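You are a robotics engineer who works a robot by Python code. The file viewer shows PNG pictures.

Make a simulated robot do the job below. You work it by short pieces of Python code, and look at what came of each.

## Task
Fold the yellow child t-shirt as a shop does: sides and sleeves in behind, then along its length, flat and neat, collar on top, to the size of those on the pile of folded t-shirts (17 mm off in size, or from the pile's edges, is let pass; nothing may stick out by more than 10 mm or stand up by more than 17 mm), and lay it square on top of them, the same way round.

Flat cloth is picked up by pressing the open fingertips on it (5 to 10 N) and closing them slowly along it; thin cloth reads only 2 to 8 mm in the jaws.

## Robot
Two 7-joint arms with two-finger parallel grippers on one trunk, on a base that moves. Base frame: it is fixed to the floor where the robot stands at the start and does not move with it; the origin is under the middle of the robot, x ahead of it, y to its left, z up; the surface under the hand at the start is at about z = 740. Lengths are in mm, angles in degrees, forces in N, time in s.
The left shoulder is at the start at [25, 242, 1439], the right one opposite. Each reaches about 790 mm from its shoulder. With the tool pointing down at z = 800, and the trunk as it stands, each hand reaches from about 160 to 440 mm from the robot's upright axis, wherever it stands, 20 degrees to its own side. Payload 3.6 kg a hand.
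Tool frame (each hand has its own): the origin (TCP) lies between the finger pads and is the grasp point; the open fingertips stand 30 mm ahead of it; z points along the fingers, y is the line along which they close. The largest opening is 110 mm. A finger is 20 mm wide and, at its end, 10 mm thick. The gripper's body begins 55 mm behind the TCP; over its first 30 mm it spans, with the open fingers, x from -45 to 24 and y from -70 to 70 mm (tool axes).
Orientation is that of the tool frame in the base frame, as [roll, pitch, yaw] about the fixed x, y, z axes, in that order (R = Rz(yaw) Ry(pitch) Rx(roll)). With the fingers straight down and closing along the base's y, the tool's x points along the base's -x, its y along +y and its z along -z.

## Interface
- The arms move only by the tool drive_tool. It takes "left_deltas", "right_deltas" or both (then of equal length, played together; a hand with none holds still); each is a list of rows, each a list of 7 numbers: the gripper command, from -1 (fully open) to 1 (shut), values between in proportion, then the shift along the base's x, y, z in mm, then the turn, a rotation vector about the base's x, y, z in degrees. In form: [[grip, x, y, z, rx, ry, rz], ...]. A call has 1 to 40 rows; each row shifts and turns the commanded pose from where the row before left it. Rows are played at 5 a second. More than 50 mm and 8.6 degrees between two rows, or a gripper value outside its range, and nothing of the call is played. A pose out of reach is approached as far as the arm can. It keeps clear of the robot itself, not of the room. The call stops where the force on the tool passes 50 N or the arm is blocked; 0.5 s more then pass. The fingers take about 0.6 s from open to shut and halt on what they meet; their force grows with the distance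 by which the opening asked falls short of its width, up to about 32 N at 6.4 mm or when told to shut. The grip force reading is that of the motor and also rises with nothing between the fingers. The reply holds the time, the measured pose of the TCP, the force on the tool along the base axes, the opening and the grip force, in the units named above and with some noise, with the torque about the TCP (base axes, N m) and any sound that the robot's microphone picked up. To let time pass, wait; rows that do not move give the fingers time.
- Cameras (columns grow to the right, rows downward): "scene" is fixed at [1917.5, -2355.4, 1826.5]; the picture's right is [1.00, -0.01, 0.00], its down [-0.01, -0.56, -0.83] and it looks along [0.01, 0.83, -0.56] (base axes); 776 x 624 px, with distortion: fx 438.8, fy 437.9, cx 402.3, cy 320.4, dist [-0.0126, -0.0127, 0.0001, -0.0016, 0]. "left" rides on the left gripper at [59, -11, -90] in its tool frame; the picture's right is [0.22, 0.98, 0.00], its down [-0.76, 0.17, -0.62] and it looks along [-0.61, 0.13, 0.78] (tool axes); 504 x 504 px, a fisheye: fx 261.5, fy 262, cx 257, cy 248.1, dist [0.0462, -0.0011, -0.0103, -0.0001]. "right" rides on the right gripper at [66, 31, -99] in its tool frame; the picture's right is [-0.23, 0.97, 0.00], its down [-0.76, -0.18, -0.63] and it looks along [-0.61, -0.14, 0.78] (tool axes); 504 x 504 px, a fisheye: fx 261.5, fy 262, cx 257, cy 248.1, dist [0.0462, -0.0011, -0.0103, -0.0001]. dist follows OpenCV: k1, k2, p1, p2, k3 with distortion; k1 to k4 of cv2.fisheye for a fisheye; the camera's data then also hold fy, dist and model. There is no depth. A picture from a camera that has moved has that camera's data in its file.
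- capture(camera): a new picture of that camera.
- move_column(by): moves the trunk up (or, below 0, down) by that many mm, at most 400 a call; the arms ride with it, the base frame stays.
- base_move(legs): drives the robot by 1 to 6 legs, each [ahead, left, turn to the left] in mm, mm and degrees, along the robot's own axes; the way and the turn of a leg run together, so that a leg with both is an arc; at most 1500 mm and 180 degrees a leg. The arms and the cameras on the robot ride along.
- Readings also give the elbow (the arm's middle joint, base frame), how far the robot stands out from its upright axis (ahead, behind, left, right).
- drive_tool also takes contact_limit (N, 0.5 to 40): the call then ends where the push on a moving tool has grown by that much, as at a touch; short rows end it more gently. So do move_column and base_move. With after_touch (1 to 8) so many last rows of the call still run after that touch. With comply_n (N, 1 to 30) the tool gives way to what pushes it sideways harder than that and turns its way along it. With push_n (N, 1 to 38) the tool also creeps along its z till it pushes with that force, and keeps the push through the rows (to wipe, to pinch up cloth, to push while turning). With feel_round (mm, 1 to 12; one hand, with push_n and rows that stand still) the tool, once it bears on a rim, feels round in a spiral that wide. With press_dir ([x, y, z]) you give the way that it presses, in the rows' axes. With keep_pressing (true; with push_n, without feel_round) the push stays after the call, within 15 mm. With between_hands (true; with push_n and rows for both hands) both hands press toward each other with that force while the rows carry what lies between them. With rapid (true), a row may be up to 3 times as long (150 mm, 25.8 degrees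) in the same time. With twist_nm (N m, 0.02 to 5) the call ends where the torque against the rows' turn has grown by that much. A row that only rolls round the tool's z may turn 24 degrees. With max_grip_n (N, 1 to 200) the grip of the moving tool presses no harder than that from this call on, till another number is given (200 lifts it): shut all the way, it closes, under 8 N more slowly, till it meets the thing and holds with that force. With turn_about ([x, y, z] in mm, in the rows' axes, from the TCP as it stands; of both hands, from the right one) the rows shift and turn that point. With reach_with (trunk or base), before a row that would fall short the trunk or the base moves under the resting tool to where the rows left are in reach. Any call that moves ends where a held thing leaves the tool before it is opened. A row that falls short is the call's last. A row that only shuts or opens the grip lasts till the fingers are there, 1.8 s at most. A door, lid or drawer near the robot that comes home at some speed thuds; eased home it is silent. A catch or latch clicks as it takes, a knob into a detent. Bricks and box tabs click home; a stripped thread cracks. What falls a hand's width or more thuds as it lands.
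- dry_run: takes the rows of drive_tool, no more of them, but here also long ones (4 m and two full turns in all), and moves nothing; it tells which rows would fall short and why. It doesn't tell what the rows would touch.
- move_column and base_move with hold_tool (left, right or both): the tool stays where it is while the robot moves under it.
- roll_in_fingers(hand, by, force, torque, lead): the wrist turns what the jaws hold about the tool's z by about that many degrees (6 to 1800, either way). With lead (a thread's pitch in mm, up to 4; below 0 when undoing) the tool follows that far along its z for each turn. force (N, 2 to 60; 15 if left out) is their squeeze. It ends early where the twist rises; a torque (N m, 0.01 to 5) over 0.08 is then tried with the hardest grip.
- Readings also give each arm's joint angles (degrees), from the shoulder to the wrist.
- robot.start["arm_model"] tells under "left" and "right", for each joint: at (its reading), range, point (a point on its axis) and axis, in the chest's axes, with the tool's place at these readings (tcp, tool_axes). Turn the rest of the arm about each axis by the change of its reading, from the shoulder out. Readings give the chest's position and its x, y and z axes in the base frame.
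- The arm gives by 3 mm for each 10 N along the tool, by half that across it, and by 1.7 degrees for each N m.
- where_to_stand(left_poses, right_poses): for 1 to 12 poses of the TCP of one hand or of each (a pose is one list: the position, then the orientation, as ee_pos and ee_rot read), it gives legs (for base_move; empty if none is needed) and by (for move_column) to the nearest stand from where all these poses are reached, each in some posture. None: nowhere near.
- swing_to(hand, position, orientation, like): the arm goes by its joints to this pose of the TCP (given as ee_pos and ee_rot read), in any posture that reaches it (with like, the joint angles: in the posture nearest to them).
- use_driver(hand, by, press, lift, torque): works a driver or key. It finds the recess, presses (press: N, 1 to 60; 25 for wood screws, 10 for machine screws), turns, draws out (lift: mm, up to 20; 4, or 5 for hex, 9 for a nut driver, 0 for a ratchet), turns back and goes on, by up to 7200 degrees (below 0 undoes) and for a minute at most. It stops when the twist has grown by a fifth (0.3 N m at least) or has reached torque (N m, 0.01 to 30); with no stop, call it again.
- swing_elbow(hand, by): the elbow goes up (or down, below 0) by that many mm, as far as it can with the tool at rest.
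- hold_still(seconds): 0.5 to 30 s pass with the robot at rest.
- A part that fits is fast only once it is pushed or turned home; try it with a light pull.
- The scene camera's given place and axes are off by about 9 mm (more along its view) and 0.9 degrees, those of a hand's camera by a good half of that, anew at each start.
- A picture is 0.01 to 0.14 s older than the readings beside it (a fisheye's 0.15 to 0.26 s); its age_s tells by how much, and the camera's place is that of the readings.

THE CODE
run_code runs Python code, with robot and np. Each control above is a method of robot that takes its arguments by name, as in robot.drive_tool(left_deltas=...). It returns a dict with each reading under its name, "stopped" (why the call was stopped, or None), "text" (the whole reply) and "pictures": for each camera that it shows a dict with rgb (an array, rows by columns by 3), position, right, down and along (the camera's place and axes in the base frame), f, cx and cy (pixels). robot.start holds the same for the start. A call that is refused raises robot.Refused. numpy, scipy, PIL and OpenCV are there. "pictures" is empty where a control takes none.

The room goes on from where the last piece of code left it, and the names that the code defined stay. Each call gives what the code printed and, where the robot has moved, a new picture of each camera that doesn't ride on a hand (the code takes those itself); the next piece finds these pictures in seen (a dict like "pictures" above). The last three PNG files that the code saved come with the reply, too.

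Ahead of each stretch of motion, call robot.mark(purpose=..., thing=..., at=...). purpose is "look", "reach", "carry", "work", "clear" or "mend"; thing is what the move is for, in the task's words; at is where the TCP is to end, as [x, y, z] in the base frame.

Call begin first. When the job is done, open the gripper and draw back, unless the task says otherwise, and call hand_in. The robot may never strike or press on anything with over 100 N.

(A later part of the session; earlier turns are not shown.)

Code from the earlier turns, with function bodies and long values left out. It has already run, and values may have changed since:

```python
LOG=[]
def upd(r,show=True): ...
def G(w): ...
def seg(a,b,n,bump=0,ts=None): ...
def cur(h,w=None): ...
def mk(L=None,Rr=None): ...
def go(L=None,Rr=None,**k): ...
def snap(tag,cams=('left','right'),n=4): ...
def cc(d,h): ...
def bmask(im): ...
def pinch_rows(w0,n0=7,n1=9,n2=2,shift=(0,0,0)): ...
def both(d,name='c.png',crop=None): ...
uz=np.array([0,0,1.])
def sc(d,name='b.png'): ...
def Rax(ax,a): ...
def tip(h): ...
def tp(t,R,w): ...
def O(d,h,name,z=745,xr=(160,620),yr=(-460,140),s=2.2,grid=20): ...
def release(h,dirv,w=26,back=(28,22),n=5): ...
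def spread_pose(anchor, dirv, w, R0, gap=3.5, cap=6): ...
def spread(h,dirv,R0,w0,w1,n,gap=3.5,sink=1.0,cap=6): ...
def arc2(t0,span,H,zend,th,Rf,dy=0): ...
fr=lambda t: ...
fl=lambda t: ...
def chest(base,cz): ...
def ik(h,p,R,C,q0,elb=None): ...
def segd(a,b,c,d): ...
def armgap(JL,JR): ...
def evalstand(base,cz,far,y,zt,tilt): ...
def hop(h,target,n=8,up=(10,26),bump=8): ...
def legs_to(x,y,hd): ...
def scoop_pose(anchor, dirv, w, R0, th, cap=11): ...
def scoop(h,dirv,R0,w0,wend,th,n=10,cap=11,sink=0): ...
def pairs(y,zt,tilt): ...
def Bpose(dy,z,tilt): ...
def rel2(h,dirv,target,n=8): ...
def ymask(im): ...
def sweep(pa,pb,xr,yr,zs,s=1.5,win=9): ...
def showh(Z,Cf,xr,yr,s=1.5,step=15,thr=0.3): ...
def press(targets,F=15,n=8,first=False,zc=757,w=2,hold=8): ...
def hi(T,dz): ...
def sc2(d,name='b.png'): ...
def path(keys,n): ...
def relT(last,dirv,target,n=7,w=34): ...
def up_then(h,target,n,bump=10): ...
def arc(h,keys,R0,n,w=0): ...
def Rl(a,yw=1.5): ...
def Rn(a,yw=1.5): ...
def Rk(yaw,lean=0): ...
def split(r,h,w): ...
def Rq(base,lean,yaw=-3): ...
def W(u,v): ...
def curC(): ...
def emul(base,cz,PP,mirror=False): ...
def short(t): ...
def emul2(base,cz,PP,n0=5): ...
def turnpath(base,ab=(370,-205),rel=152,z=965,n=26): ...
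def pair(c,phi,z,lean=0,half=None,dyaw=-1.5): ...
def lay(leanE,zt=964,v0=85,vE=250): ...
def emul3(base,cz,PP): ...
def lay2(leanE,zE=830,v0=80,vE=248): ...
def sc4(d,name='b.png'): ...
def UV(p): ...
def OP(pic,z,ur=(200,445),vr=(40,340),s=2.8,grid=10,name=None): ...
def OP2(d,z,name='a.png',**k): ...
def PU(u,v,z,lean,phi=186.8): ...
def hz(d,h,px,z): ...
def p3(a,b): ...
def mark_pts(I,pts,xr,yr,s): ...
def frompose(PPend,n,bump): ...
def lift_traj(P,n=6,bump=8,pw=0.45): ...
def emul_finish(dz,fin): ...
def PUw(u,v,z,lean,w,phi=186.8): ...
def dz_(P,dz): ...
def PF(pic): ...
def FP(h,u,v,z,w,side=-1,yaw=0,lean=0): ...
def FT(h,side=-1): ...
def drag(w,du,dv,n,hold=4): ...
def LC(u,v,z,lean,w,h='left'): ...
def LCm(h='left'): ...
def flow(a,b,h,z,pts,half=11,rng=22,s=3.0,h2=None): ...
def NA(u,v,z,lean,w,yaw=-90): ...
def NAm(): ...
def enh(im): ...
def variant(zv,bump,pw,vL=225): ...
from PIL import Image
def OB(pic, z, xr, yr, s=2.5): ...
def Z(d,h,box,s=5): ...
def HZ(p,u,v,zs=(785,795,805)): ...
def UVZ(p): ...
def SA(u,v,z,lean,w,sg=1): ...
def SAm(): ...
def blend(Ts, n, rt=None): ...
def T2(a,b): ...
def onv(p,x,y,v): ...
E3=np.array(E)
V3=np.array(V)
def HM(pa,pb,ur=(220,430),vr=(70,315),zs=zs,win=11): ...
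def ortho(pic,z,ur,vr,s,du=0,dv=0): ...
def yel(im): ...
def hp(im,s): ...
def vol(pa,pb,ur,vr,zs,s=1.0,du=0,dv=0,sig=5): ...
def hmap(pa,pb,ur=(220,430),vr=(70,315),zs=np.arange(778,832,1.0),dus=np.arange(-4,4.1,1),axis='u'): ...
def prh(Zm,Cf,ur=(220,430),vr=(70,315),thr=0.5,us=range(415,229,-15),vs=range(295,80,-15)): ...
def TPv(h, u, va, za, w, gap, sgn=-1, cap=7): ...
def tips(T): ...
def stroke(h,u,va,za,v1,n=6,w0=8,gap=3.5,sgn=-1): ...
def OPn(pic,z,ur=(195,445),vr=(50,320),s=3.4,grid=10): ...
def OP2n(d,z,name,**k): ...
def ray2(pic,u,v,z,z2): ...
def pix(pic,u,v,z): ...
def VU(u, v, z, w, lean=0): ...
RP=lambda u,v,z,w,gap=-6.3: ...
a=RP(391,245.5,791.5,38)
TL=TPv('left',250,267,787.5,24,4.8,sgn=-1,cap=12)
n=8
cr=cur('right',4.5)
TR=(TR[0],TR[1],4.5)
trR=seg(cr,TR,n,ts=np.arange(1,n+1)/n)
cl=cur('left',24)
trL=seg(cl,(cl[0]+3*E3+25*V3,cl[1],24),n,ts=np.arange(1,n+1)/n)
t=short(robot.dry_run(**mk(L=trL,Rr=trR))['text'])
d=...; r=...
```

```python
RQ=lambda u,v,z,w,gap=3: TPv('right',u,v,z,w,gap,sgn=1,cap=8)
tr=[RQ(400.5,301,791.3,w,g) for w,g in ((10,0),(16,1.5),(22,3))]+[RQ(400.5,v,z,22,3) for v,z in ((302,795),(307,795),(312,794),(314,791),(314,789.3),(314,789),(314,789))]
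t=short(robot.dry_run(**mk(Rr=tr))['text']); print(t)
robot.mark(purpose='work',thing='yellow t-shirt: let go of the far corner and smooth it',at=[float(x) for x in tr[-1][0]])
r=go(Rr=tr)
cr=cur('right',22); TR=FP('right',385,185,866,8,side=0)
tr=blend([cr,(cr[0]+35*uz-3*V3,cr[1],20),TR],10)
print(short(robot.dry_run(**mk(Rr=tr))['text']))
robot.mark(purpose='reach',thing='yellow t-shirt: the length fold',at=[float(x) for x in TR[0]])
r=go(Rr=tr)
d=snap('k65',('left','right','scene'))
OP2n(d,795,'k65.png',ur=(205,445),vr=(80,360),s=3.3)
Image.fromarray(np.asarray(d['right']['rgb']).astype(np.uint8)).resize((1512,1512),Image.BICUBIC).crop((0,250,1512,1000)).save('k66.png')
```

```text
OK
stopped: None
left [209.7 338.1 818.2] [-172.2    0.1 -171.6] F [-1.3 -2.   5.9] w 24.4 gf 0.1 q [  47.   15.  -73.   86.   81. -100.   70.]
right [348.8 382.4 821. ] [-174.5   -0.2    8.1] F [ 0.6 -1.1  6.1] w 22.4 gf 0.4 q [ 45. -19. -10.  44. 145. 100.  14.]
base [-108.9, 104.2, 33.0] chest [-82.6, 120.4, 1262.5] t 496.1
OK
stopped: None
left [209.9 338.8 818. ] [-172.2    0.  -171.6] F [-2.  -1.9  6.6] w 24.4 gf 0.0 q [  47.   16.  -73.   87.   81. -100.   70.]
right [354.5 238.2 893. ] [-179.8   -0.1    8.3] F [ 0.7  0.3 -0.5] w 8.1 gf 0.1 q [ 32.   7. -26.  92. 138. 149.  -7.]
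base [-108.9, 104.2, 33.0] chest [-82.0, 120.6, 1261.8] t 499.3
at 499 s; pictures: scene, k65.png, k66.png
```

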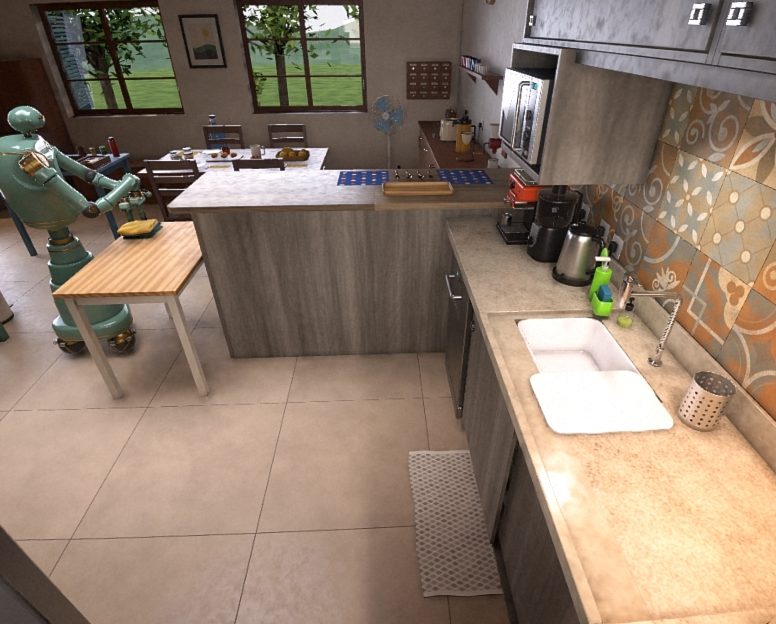

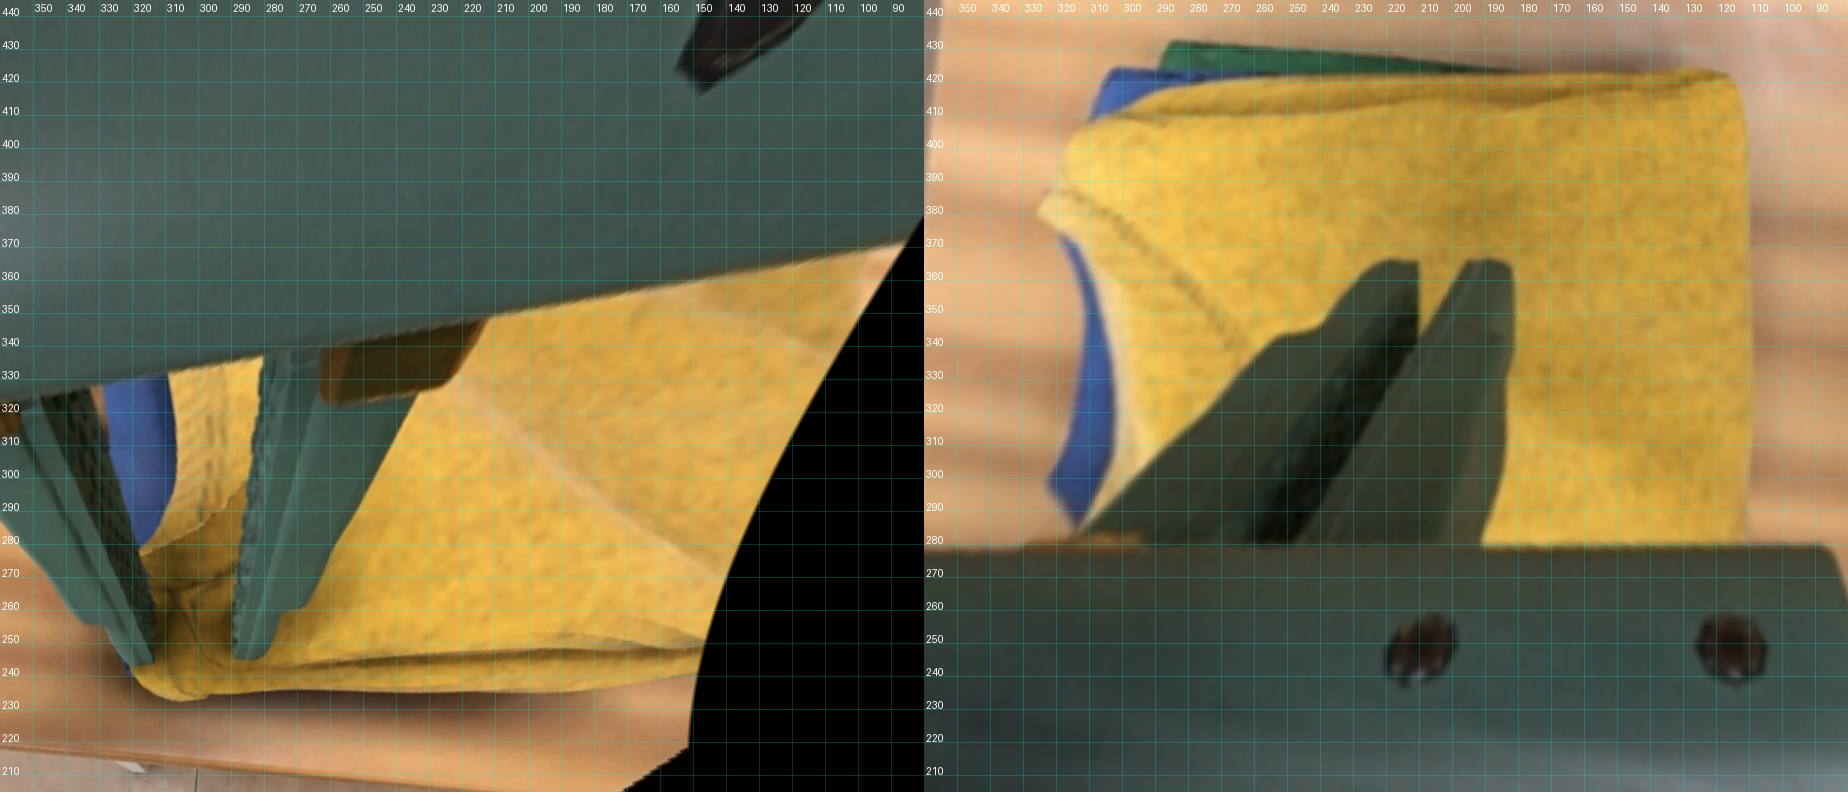

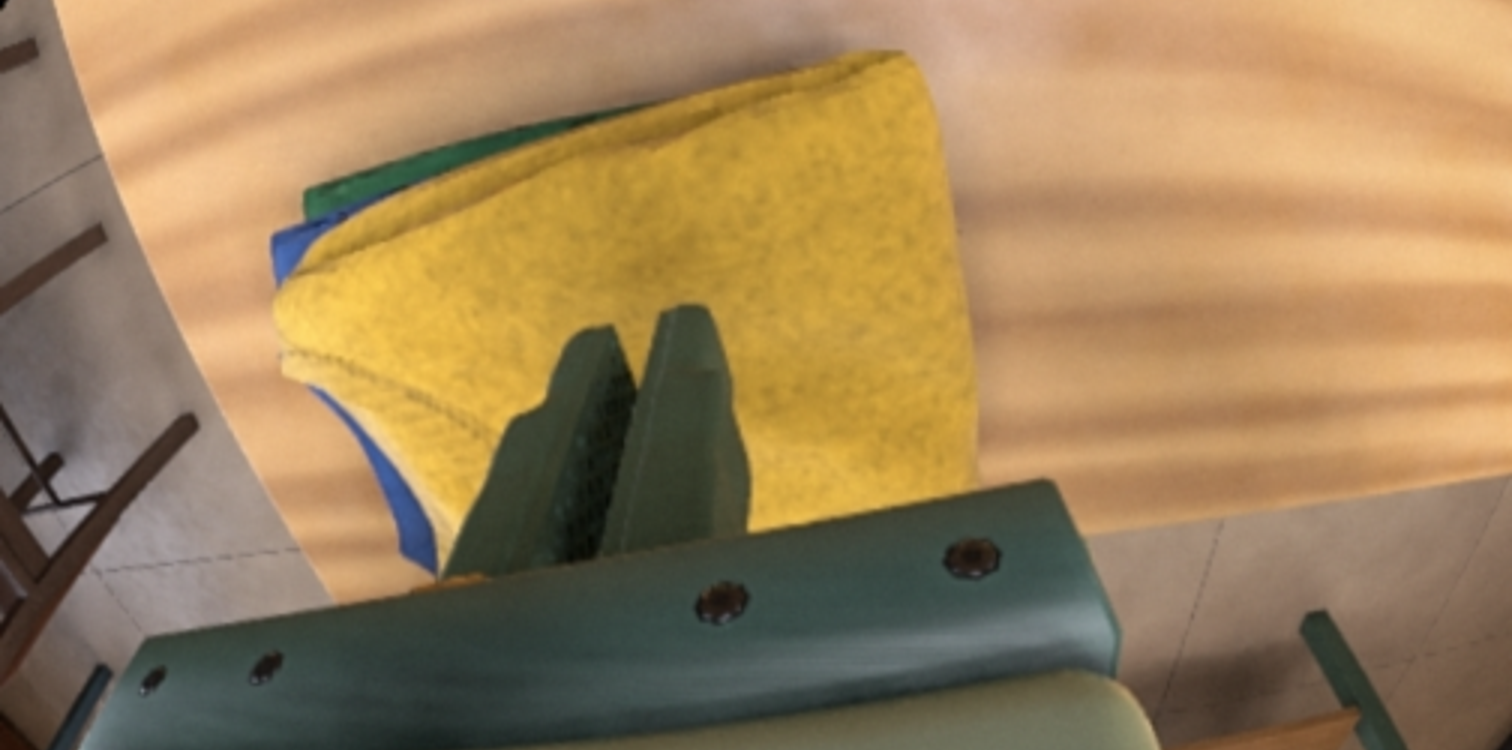

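```python
print(r['left_ft_torque'],FT('left',1),FT('left',-1))
ws=[24,21,18,15,12,9,6,6]
tr=[TPv('left',256.3,317.5,786+5*np.sin(np.arcsin(4.2/(w+10)))-0.7,w,4.2,sgn=-1,cap=20) for w in ws]
robot.mark(purpose='mend',thing='yellow t-shirt: draw the near shoulder up to the hem',at=[float(x) for x in tr[-1][0]])
dprev=d
r=go(L=tr,push_n=6.5)
print(r['left_ft_torque'],FT('left',1),FT('left',-1))
d=snap('k67',('left','right','scene'))
OP2n(d,795,'k67.png',ur=(205,445),vr=(80,360),s=3.3)
Image.fromarray(np.vstack([Z(dprev,'left',(0,110,330,270),5),Z(d,'left',(0,110,330,270),5)])).save('k68.png')
```

```text
[0.1, -0.01, 0.02] [256.6 317.9 785.9] [256.6 283.8 790.6]
stopped: None
left [208.  350.5 816.7] [-164.5    0.  -171.8] F [-1.5 -2.2  8. ] w 5.6 gf 0.0 q [ 45.  19. -69.  86.  85. -94.  61.]
right [354.3 238.1 893.1] [-179.8   -0.1    8.3] F [ 0.9  0.2 -0.5] w 8.1 gf 0.2 q [ 32.   7. -26.  92. 138. 149.  -7.]
base [-108.9, 104.2, 33.0] chest [-82.2, 120.4, 1261.8] t 501.3
[0.02, -0.08, 0.02] [256.4 316.3 785.7] [256.4 301.3 789.9]
at 501 s; pictures: scene, k67.png, k68.png
```

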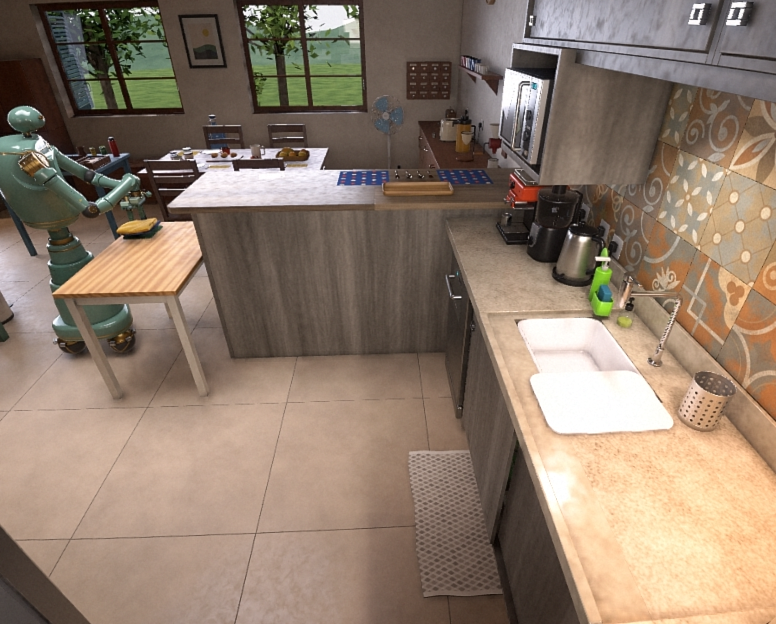

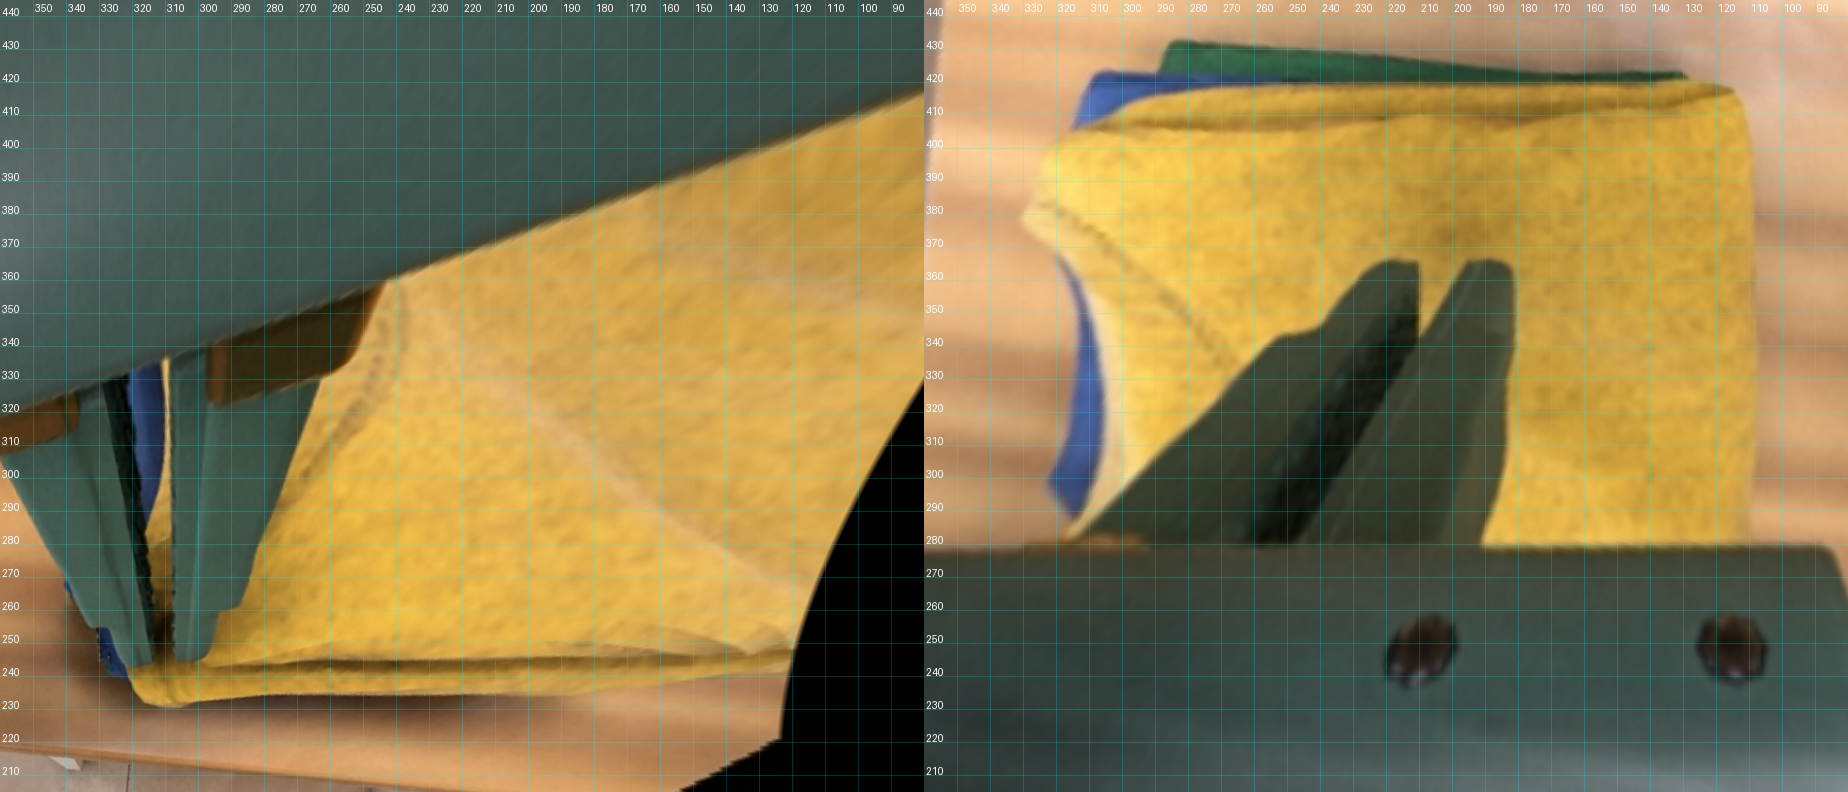

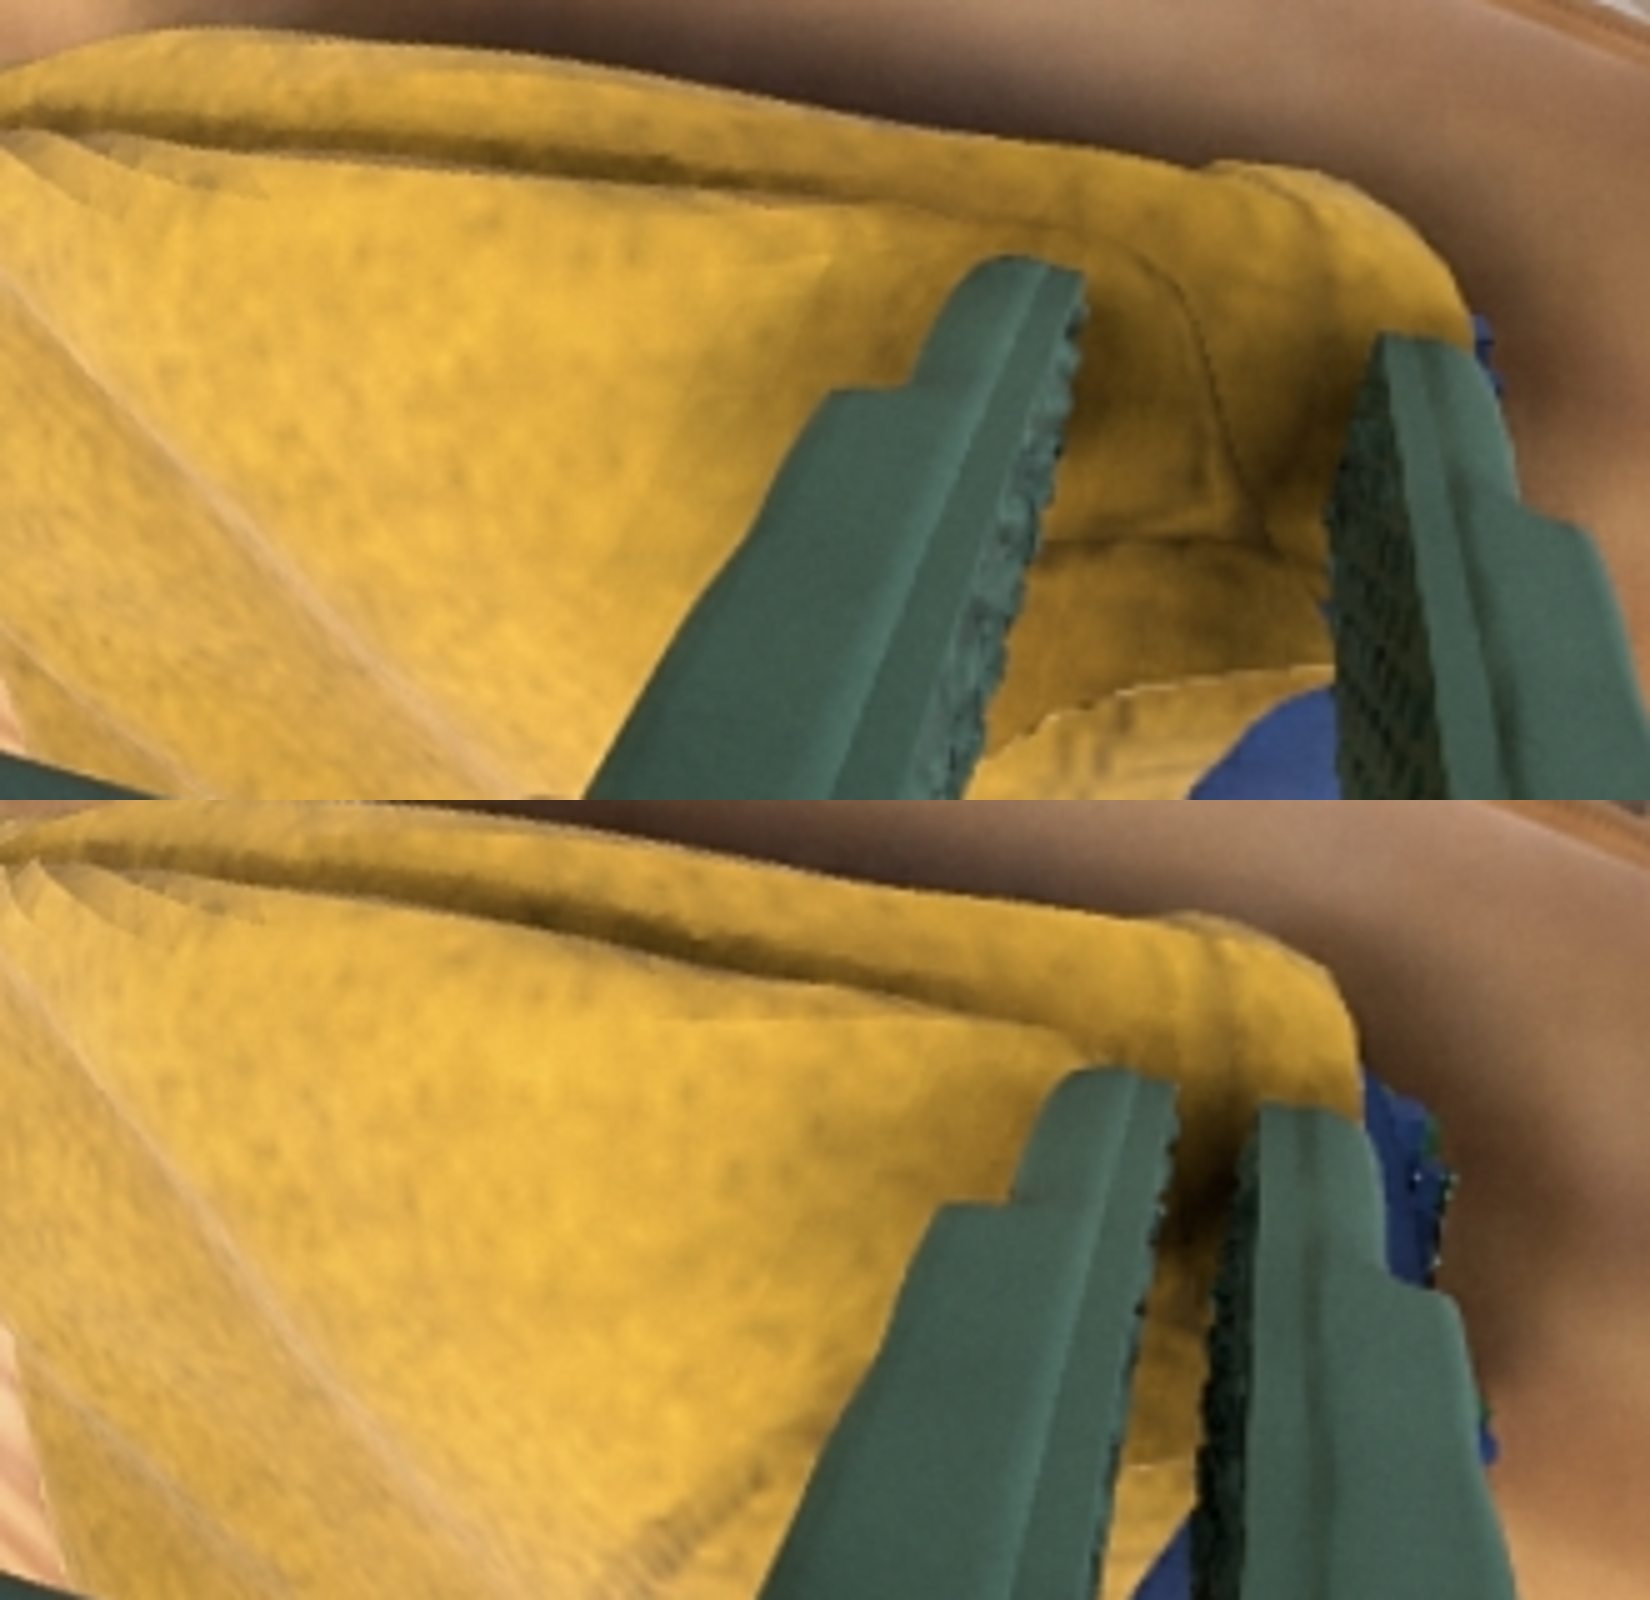

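```python
def SC(dd): return np.array(Image.fromarray(np.asarray(dd['scene']['rgb']).astype(np.uint8)).crop((108,208,172,248)).resize((896,560),Image.BICUBIC))
Image.fromarray(np.hstack([SC(dprev),SC(d)])).save('k69.png')
Image.fromarray(np.vstack([Z(dprev,'right',(70,85,350,215),6),Z(d,'right',(70,85,350,215),6)])).save('k70.png')
```

```text
at 501 s; pictures: k69.png, k70.png
```

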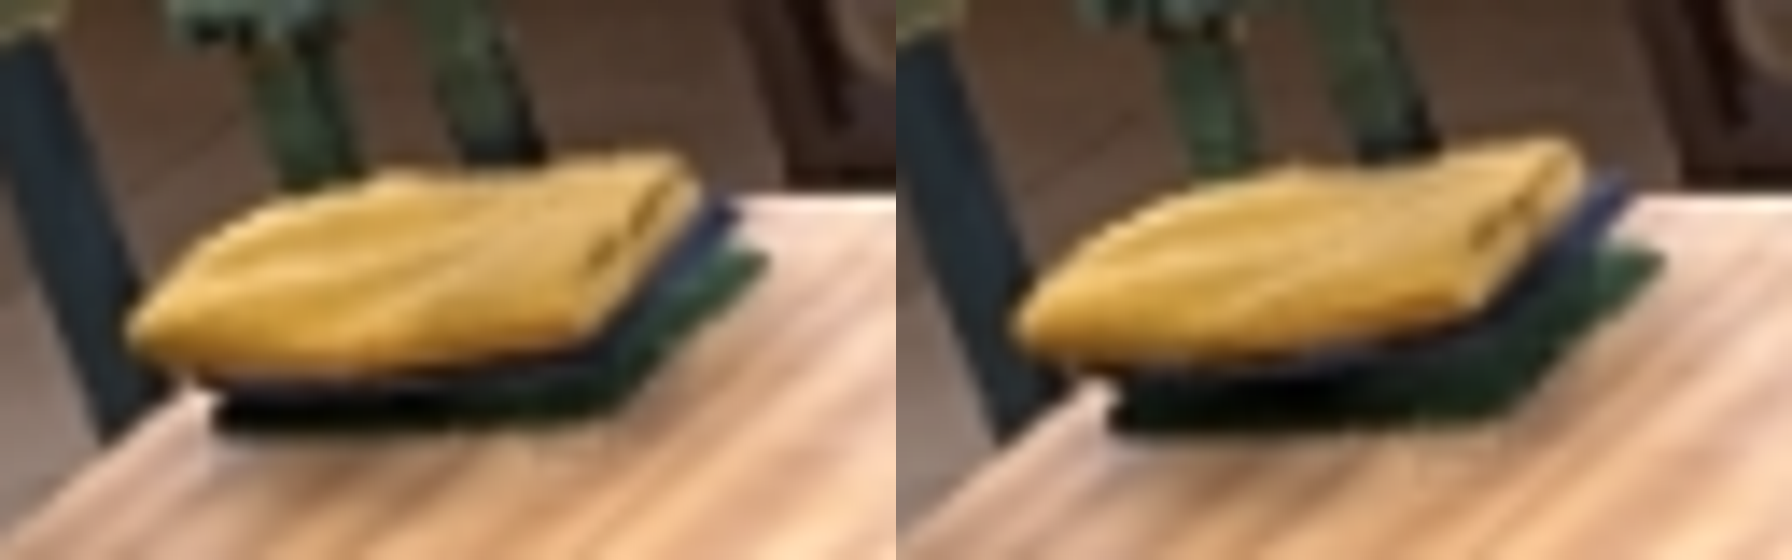

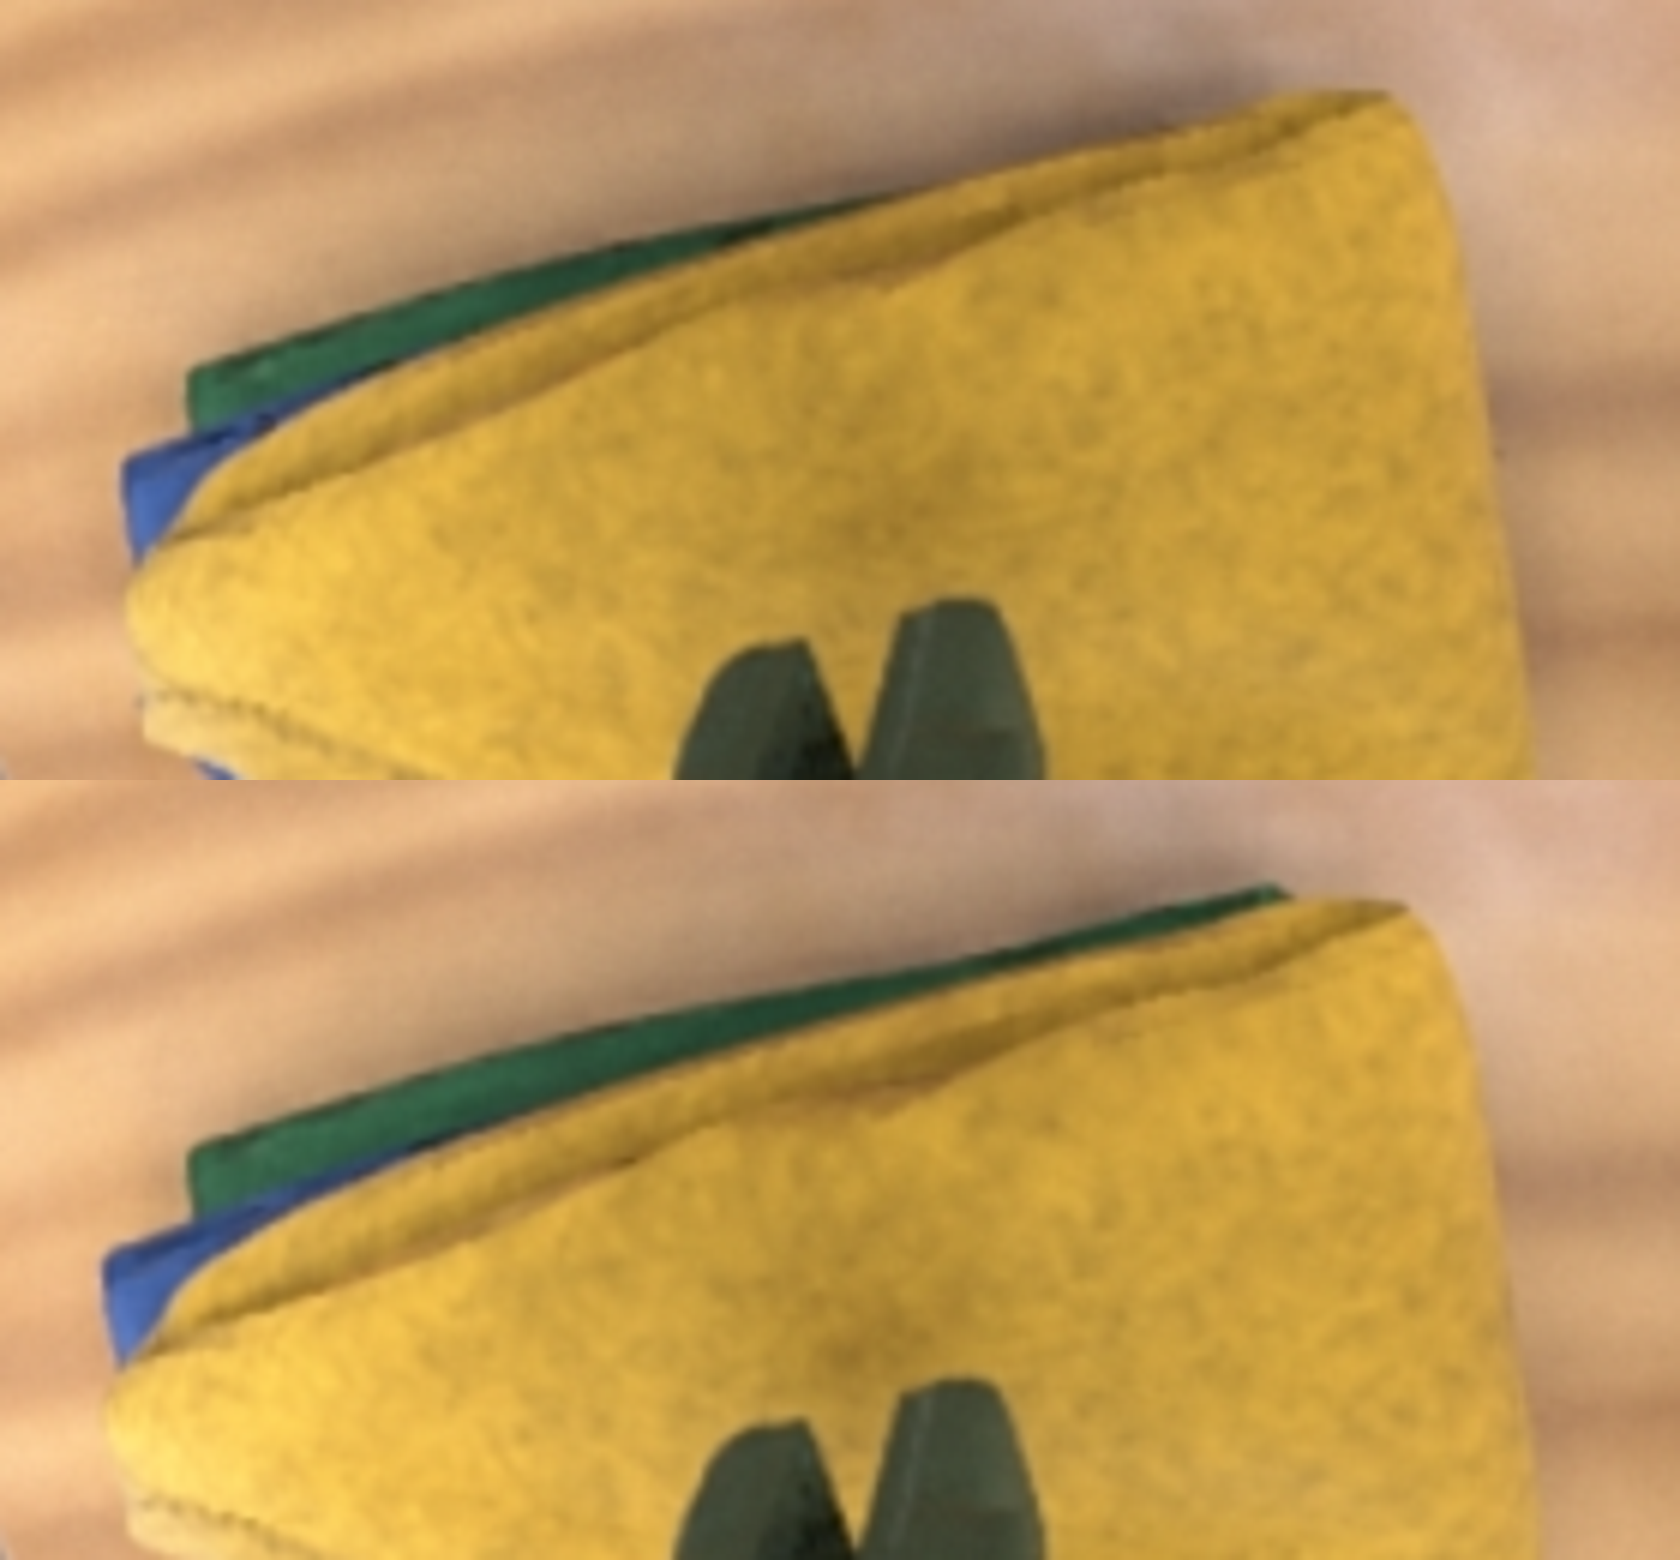

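```python
LP=lambda u,v,z,w,gap=-3: TPv('left',u,v,z,w,gap,sgn=1,cap=12)
cl=cur('left',6)
tr=blend([cl,(cl[0]+12*uz,cl[1],14),LP(255,280,803,26),LP(255,279,791,26)],8)+[LP(255,279,790.4,w) for w in (26,22,18,14,11)]
robot.mark(purpose='mend',thing='yellow t-shirt: pinch the near shoulder',at=[float(x) for x in tr[-1][0]])
r=go(L=tr)
print(r['left_ft_torque'],FT('left',1),FT('left',-1))
d=snap('k71',('left','right','scene'))
Image.fromarray(np.hstack([Z(d,'left',(120,100,340,280),5),np.array(Image.fromarray(SC(d)).resize((896,900)))])).save('k71.png')
```

```text
stopped: stopped in row 13 (left hand): the held thing left the tool; the commanded pose is now the measured one
left [210.9 330.6 818.5] [-171.9   -0.2 -171.7] F [-0.3  0.2  1.3] w 11.2 gf 0.0 q [  48.   15.  -74.   86.   81. -100.   71.]
right [354.8 239.1 892.5] [-179.8   -0.1    8.3] F [ 0.8  0.  -0.4] w 8.1 gf 0.0 q [ 32.   7. -26.  92. 138. 149.  -7.]
base [-108.9, 104.2, 33.0] chest [-81.7, 121.1, 1261.7] t 504.8
[0.05, -0.01, 0.01] [256.3 303.  787.3] [256.3 282.  790.3]
at 505 s; pictures: scene, k71.png
```

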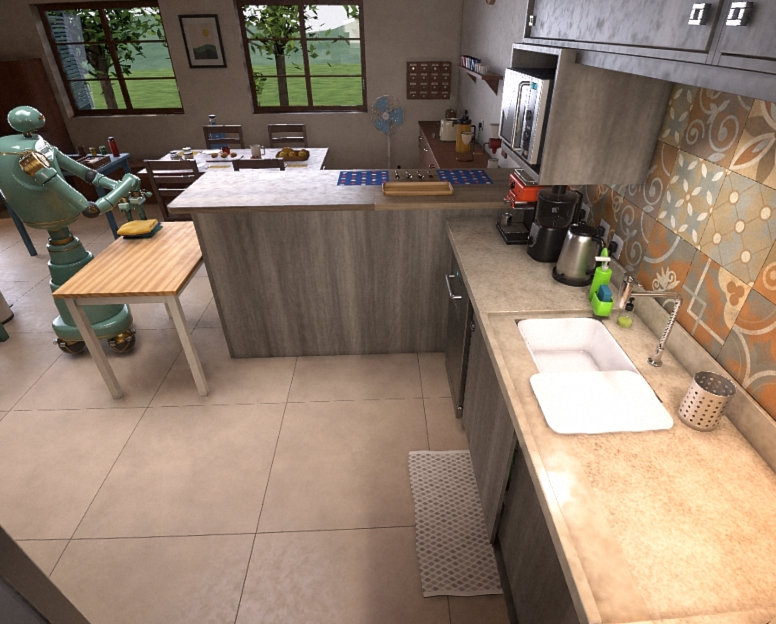

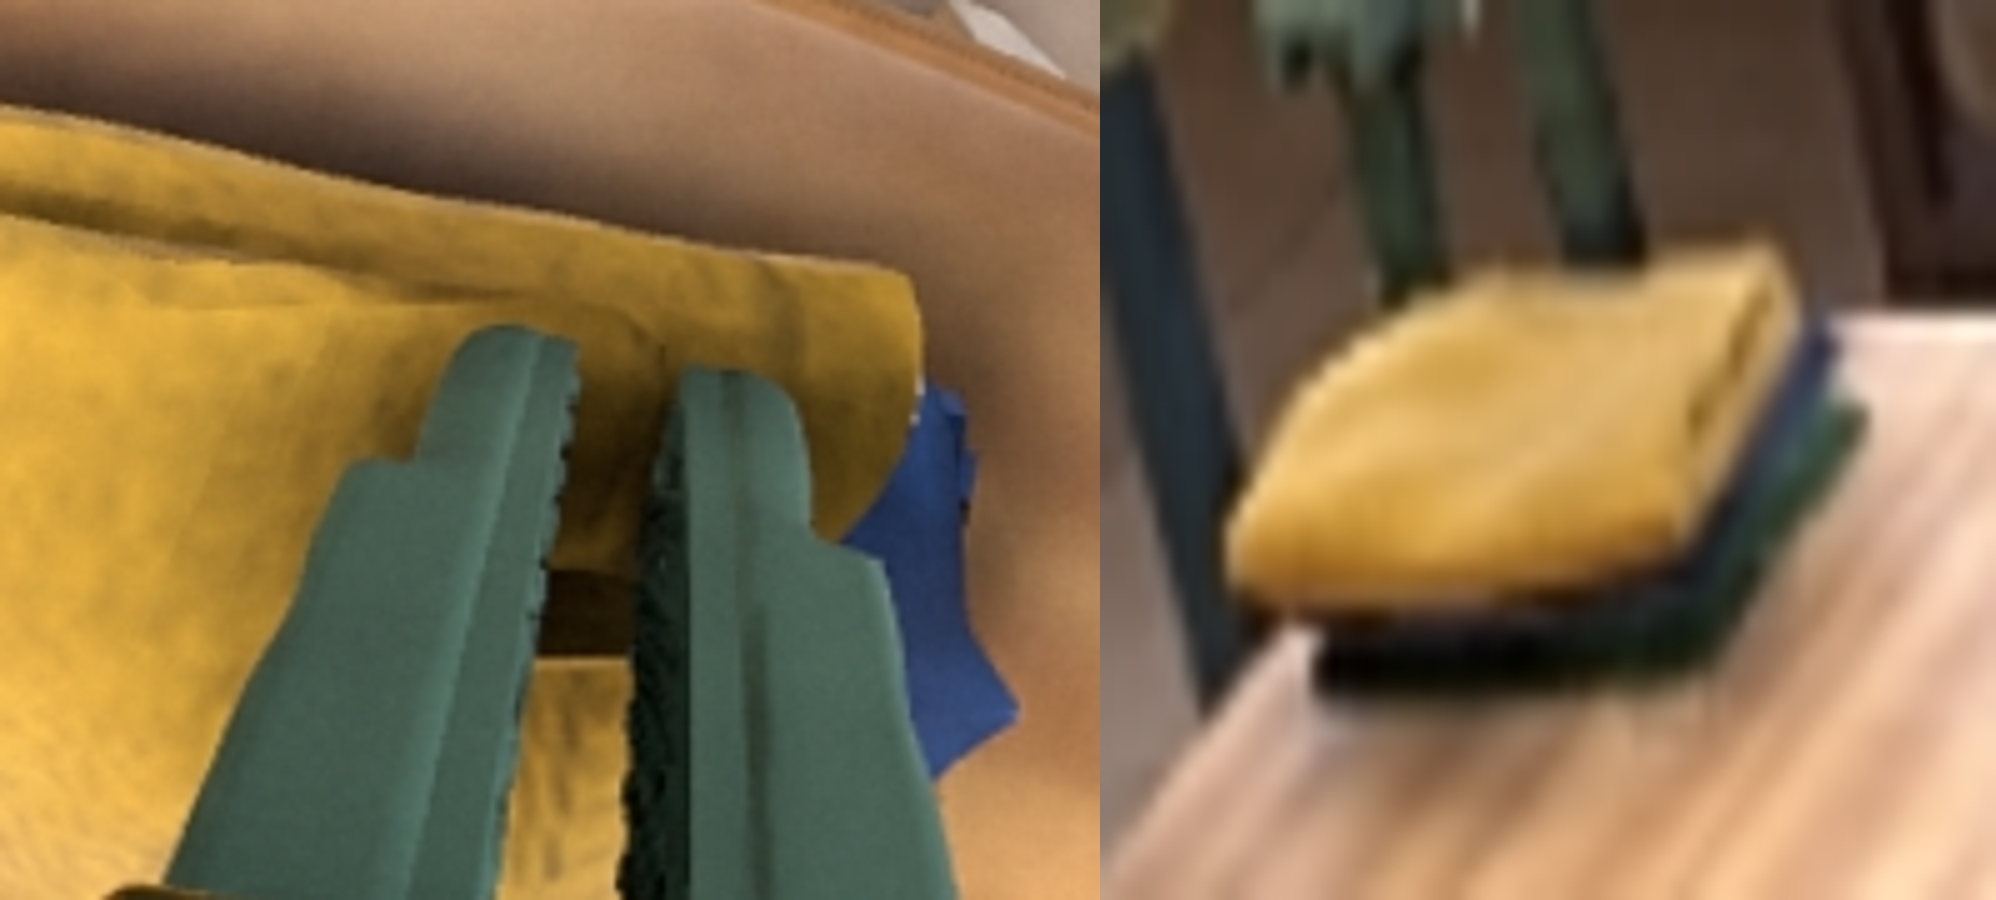

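```python
tr=[TPv('left',256,303,787.4,w,g,sgn=-1,cap=20) for w,g in ((12,5),(16,6),(20,5),(20,3))]+[LP(256,273,790.2,w) for w in (20,17,14,11,8,5.5,5.5)]
r=go(L=tr)
print(r['left_ft_torque'],FT('left',1),FT('left',-1))
d=snap('k72',('left','right'))
Image.fromarray(Z(d,'left',(100,100,340,280),6)).save('k72.png')
```

```text
stopped: None
left [211.8 320.6 818.4] [-169.    -0.2 -171.7] F [-0.4  1.6  3. ] w 5.6 gf 0.7 q [ 47.  14. -73.  86.  82. -98.  70.]
right [354.8 239.3 892.5] [-179.8   -0.1    8.3] F [ 0.7  0.2 -0.5] w 8.1 gf 0.1 q [ 32.   6. -26.  92. 138. 149.  -7.]
base [-108.9, 104.2, 33.0] chest [-81.7, 121.1, 1261.9] t 507.0
[0.09, 0.02, 0.01] [255.8 288.6 787.5] [255.8 273.3 790.4]
at 507 s; pictures: scene, k72.png
```

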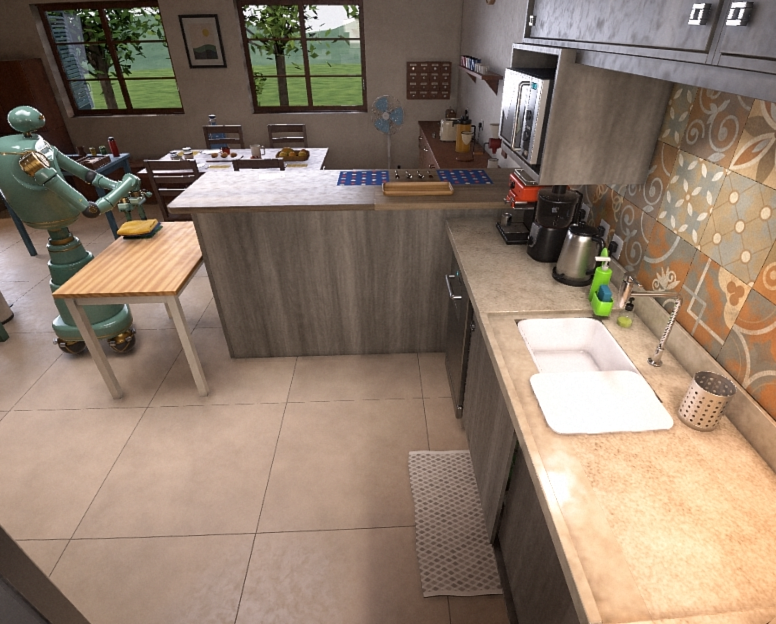

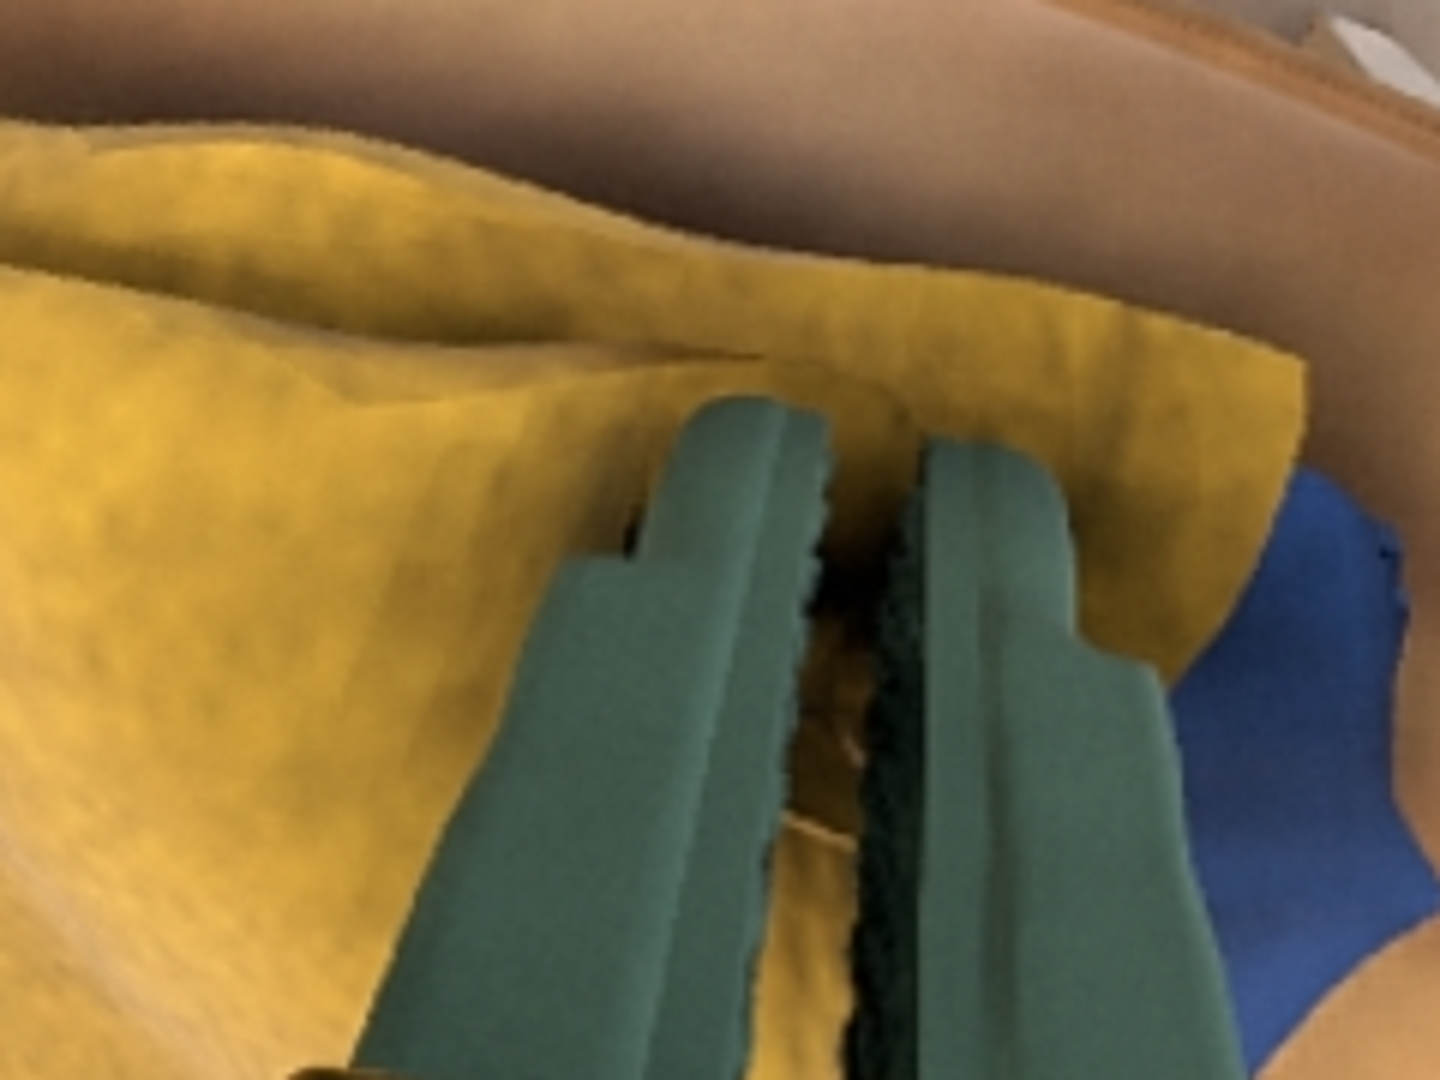

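```python
robot.mark(purpose='mend',thing='yellow t-shirt: draw the ruck out',at=[float(x) for x in LP(256,290,790,6)[0]])
r=upd(robot.drive_tool(left_deltas=drag(5.6,0.5,17,6,1),push_n=3.5))
print(FT('left',1),FT('left',-1))
d=snap('k73',('left','right'))
OP2n(d,793,'k73.png',ur=(205,445),vr=(80,360),s=3.3)
for i in (120,122,123,126,128,129,130,131):
    q=LOG[i]['r']; print(i,q['right_ee_pos'],q['right_ee_rot'],q['right_width'],q['right_contact_force'],q['right_joint angles'])
T=NA(250,140,793,40,30); print(T,tips(T))
ims=[Z(LOG[i],'right',(100,60,400,330),2) for i in (120,122,123,126,128,131)]
Image.fromarray(np.vstack([np.hstack(ims[:3]),np.hstack(ims[3:])])).save('k74.png')
```

```text
stopped: None
left [209.9 333.5 817.9] [-168.6   -0.1 -171.7] F [ 0.4 -3.4  4.8] w 5.0 gf 0.0 q [ 47.  16. -72.  86.  83. -97.  67.]
right [354.7 238.6 892.6] [-179.8   -0.1    8.3] F [ 0.8  0.  -0.5] w 8.1 gf 0.0 q [ 32.   6. -26.  92. 138. 149.  -7.]
base [-108.9, 104.2, 33.0] chest [-81.9, 120.5, 1261.8] t 508.7
[255.8 301.1 787. ] [255.8 286.4 790. ]
120 [221.7, 168.9, 860.0] [-152.4, 0.1, -81.8] 66.4 [-0.4, 0.2, -0.1] [3.7, 11.1, -45.8, 135.2, 95.2, 149.7, 88.8]
122 [240.0, 165.7, 838.7] [-151.9, 0.1, -81.7] 66.4 [-1.2, -0.1, 0.0] [3.9, 14.4, -43.9, 132.0, 107.4, 138.7, 99.6]
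123 [239.9, 165.7, 833.6] [-152.0, 0.1, -81.7] 66.4 [-0.6, -0.1, 1.5] [4.0, 15.0, -44.3, 131.2, 109.0, 137.0, 101.8]
126 [242.6, 152.0, 832.7] [-152.1, 0.2, -82.0] 66.1 [-1.8, 3.1, 6.4] [2.2, 17.2, -42.7, 133.0, 111.4, 135.1, 103.2]
128 [246.4, 136.9, 832.6] [-151.9, 0.3, -82.0] 66.1 [-0.4, 5.2, 3.3] [0.2, 19.6, -40.9, 135.0, 113.8, 133.1, 104.5]
129 [246.5, 136.4, 832.5] [-151.9, 0.1, -82.0] 66.1 [0.0, 3.0, 4.2] [0.2, 19.6, -40.9, 135.0, 113.6, 133.2, 104.3]
130 [243.9, 156.1, 832.7] [-152.1, 0.0, -81.4] 65.8 [-0.1, -1.0, 10.8] [2.9, 16.7, -42.9, 132.3, 111.4, 135.4, 102.5]
131 [247.2, 140.4, 832.4] [-152.1, 0.4, -81.5] 66.1 [-1.0, 4.4, 6.6] [0.7, 19.2, -40.9, 134.5, 114.5, 132.8, 104.3]
(array([227. , 174.6, 832.1]), array([[ 0.1, -0.8,  0.6],
       [-1. , -0.1,  0.1],
       [-0. , -0.6, -0.8]]), 30) [[284.5, 140.0, 821.9], [253.8, 140.0, 796.2]]
at 509 s; pictures: scene, k73.png, k74.png
```

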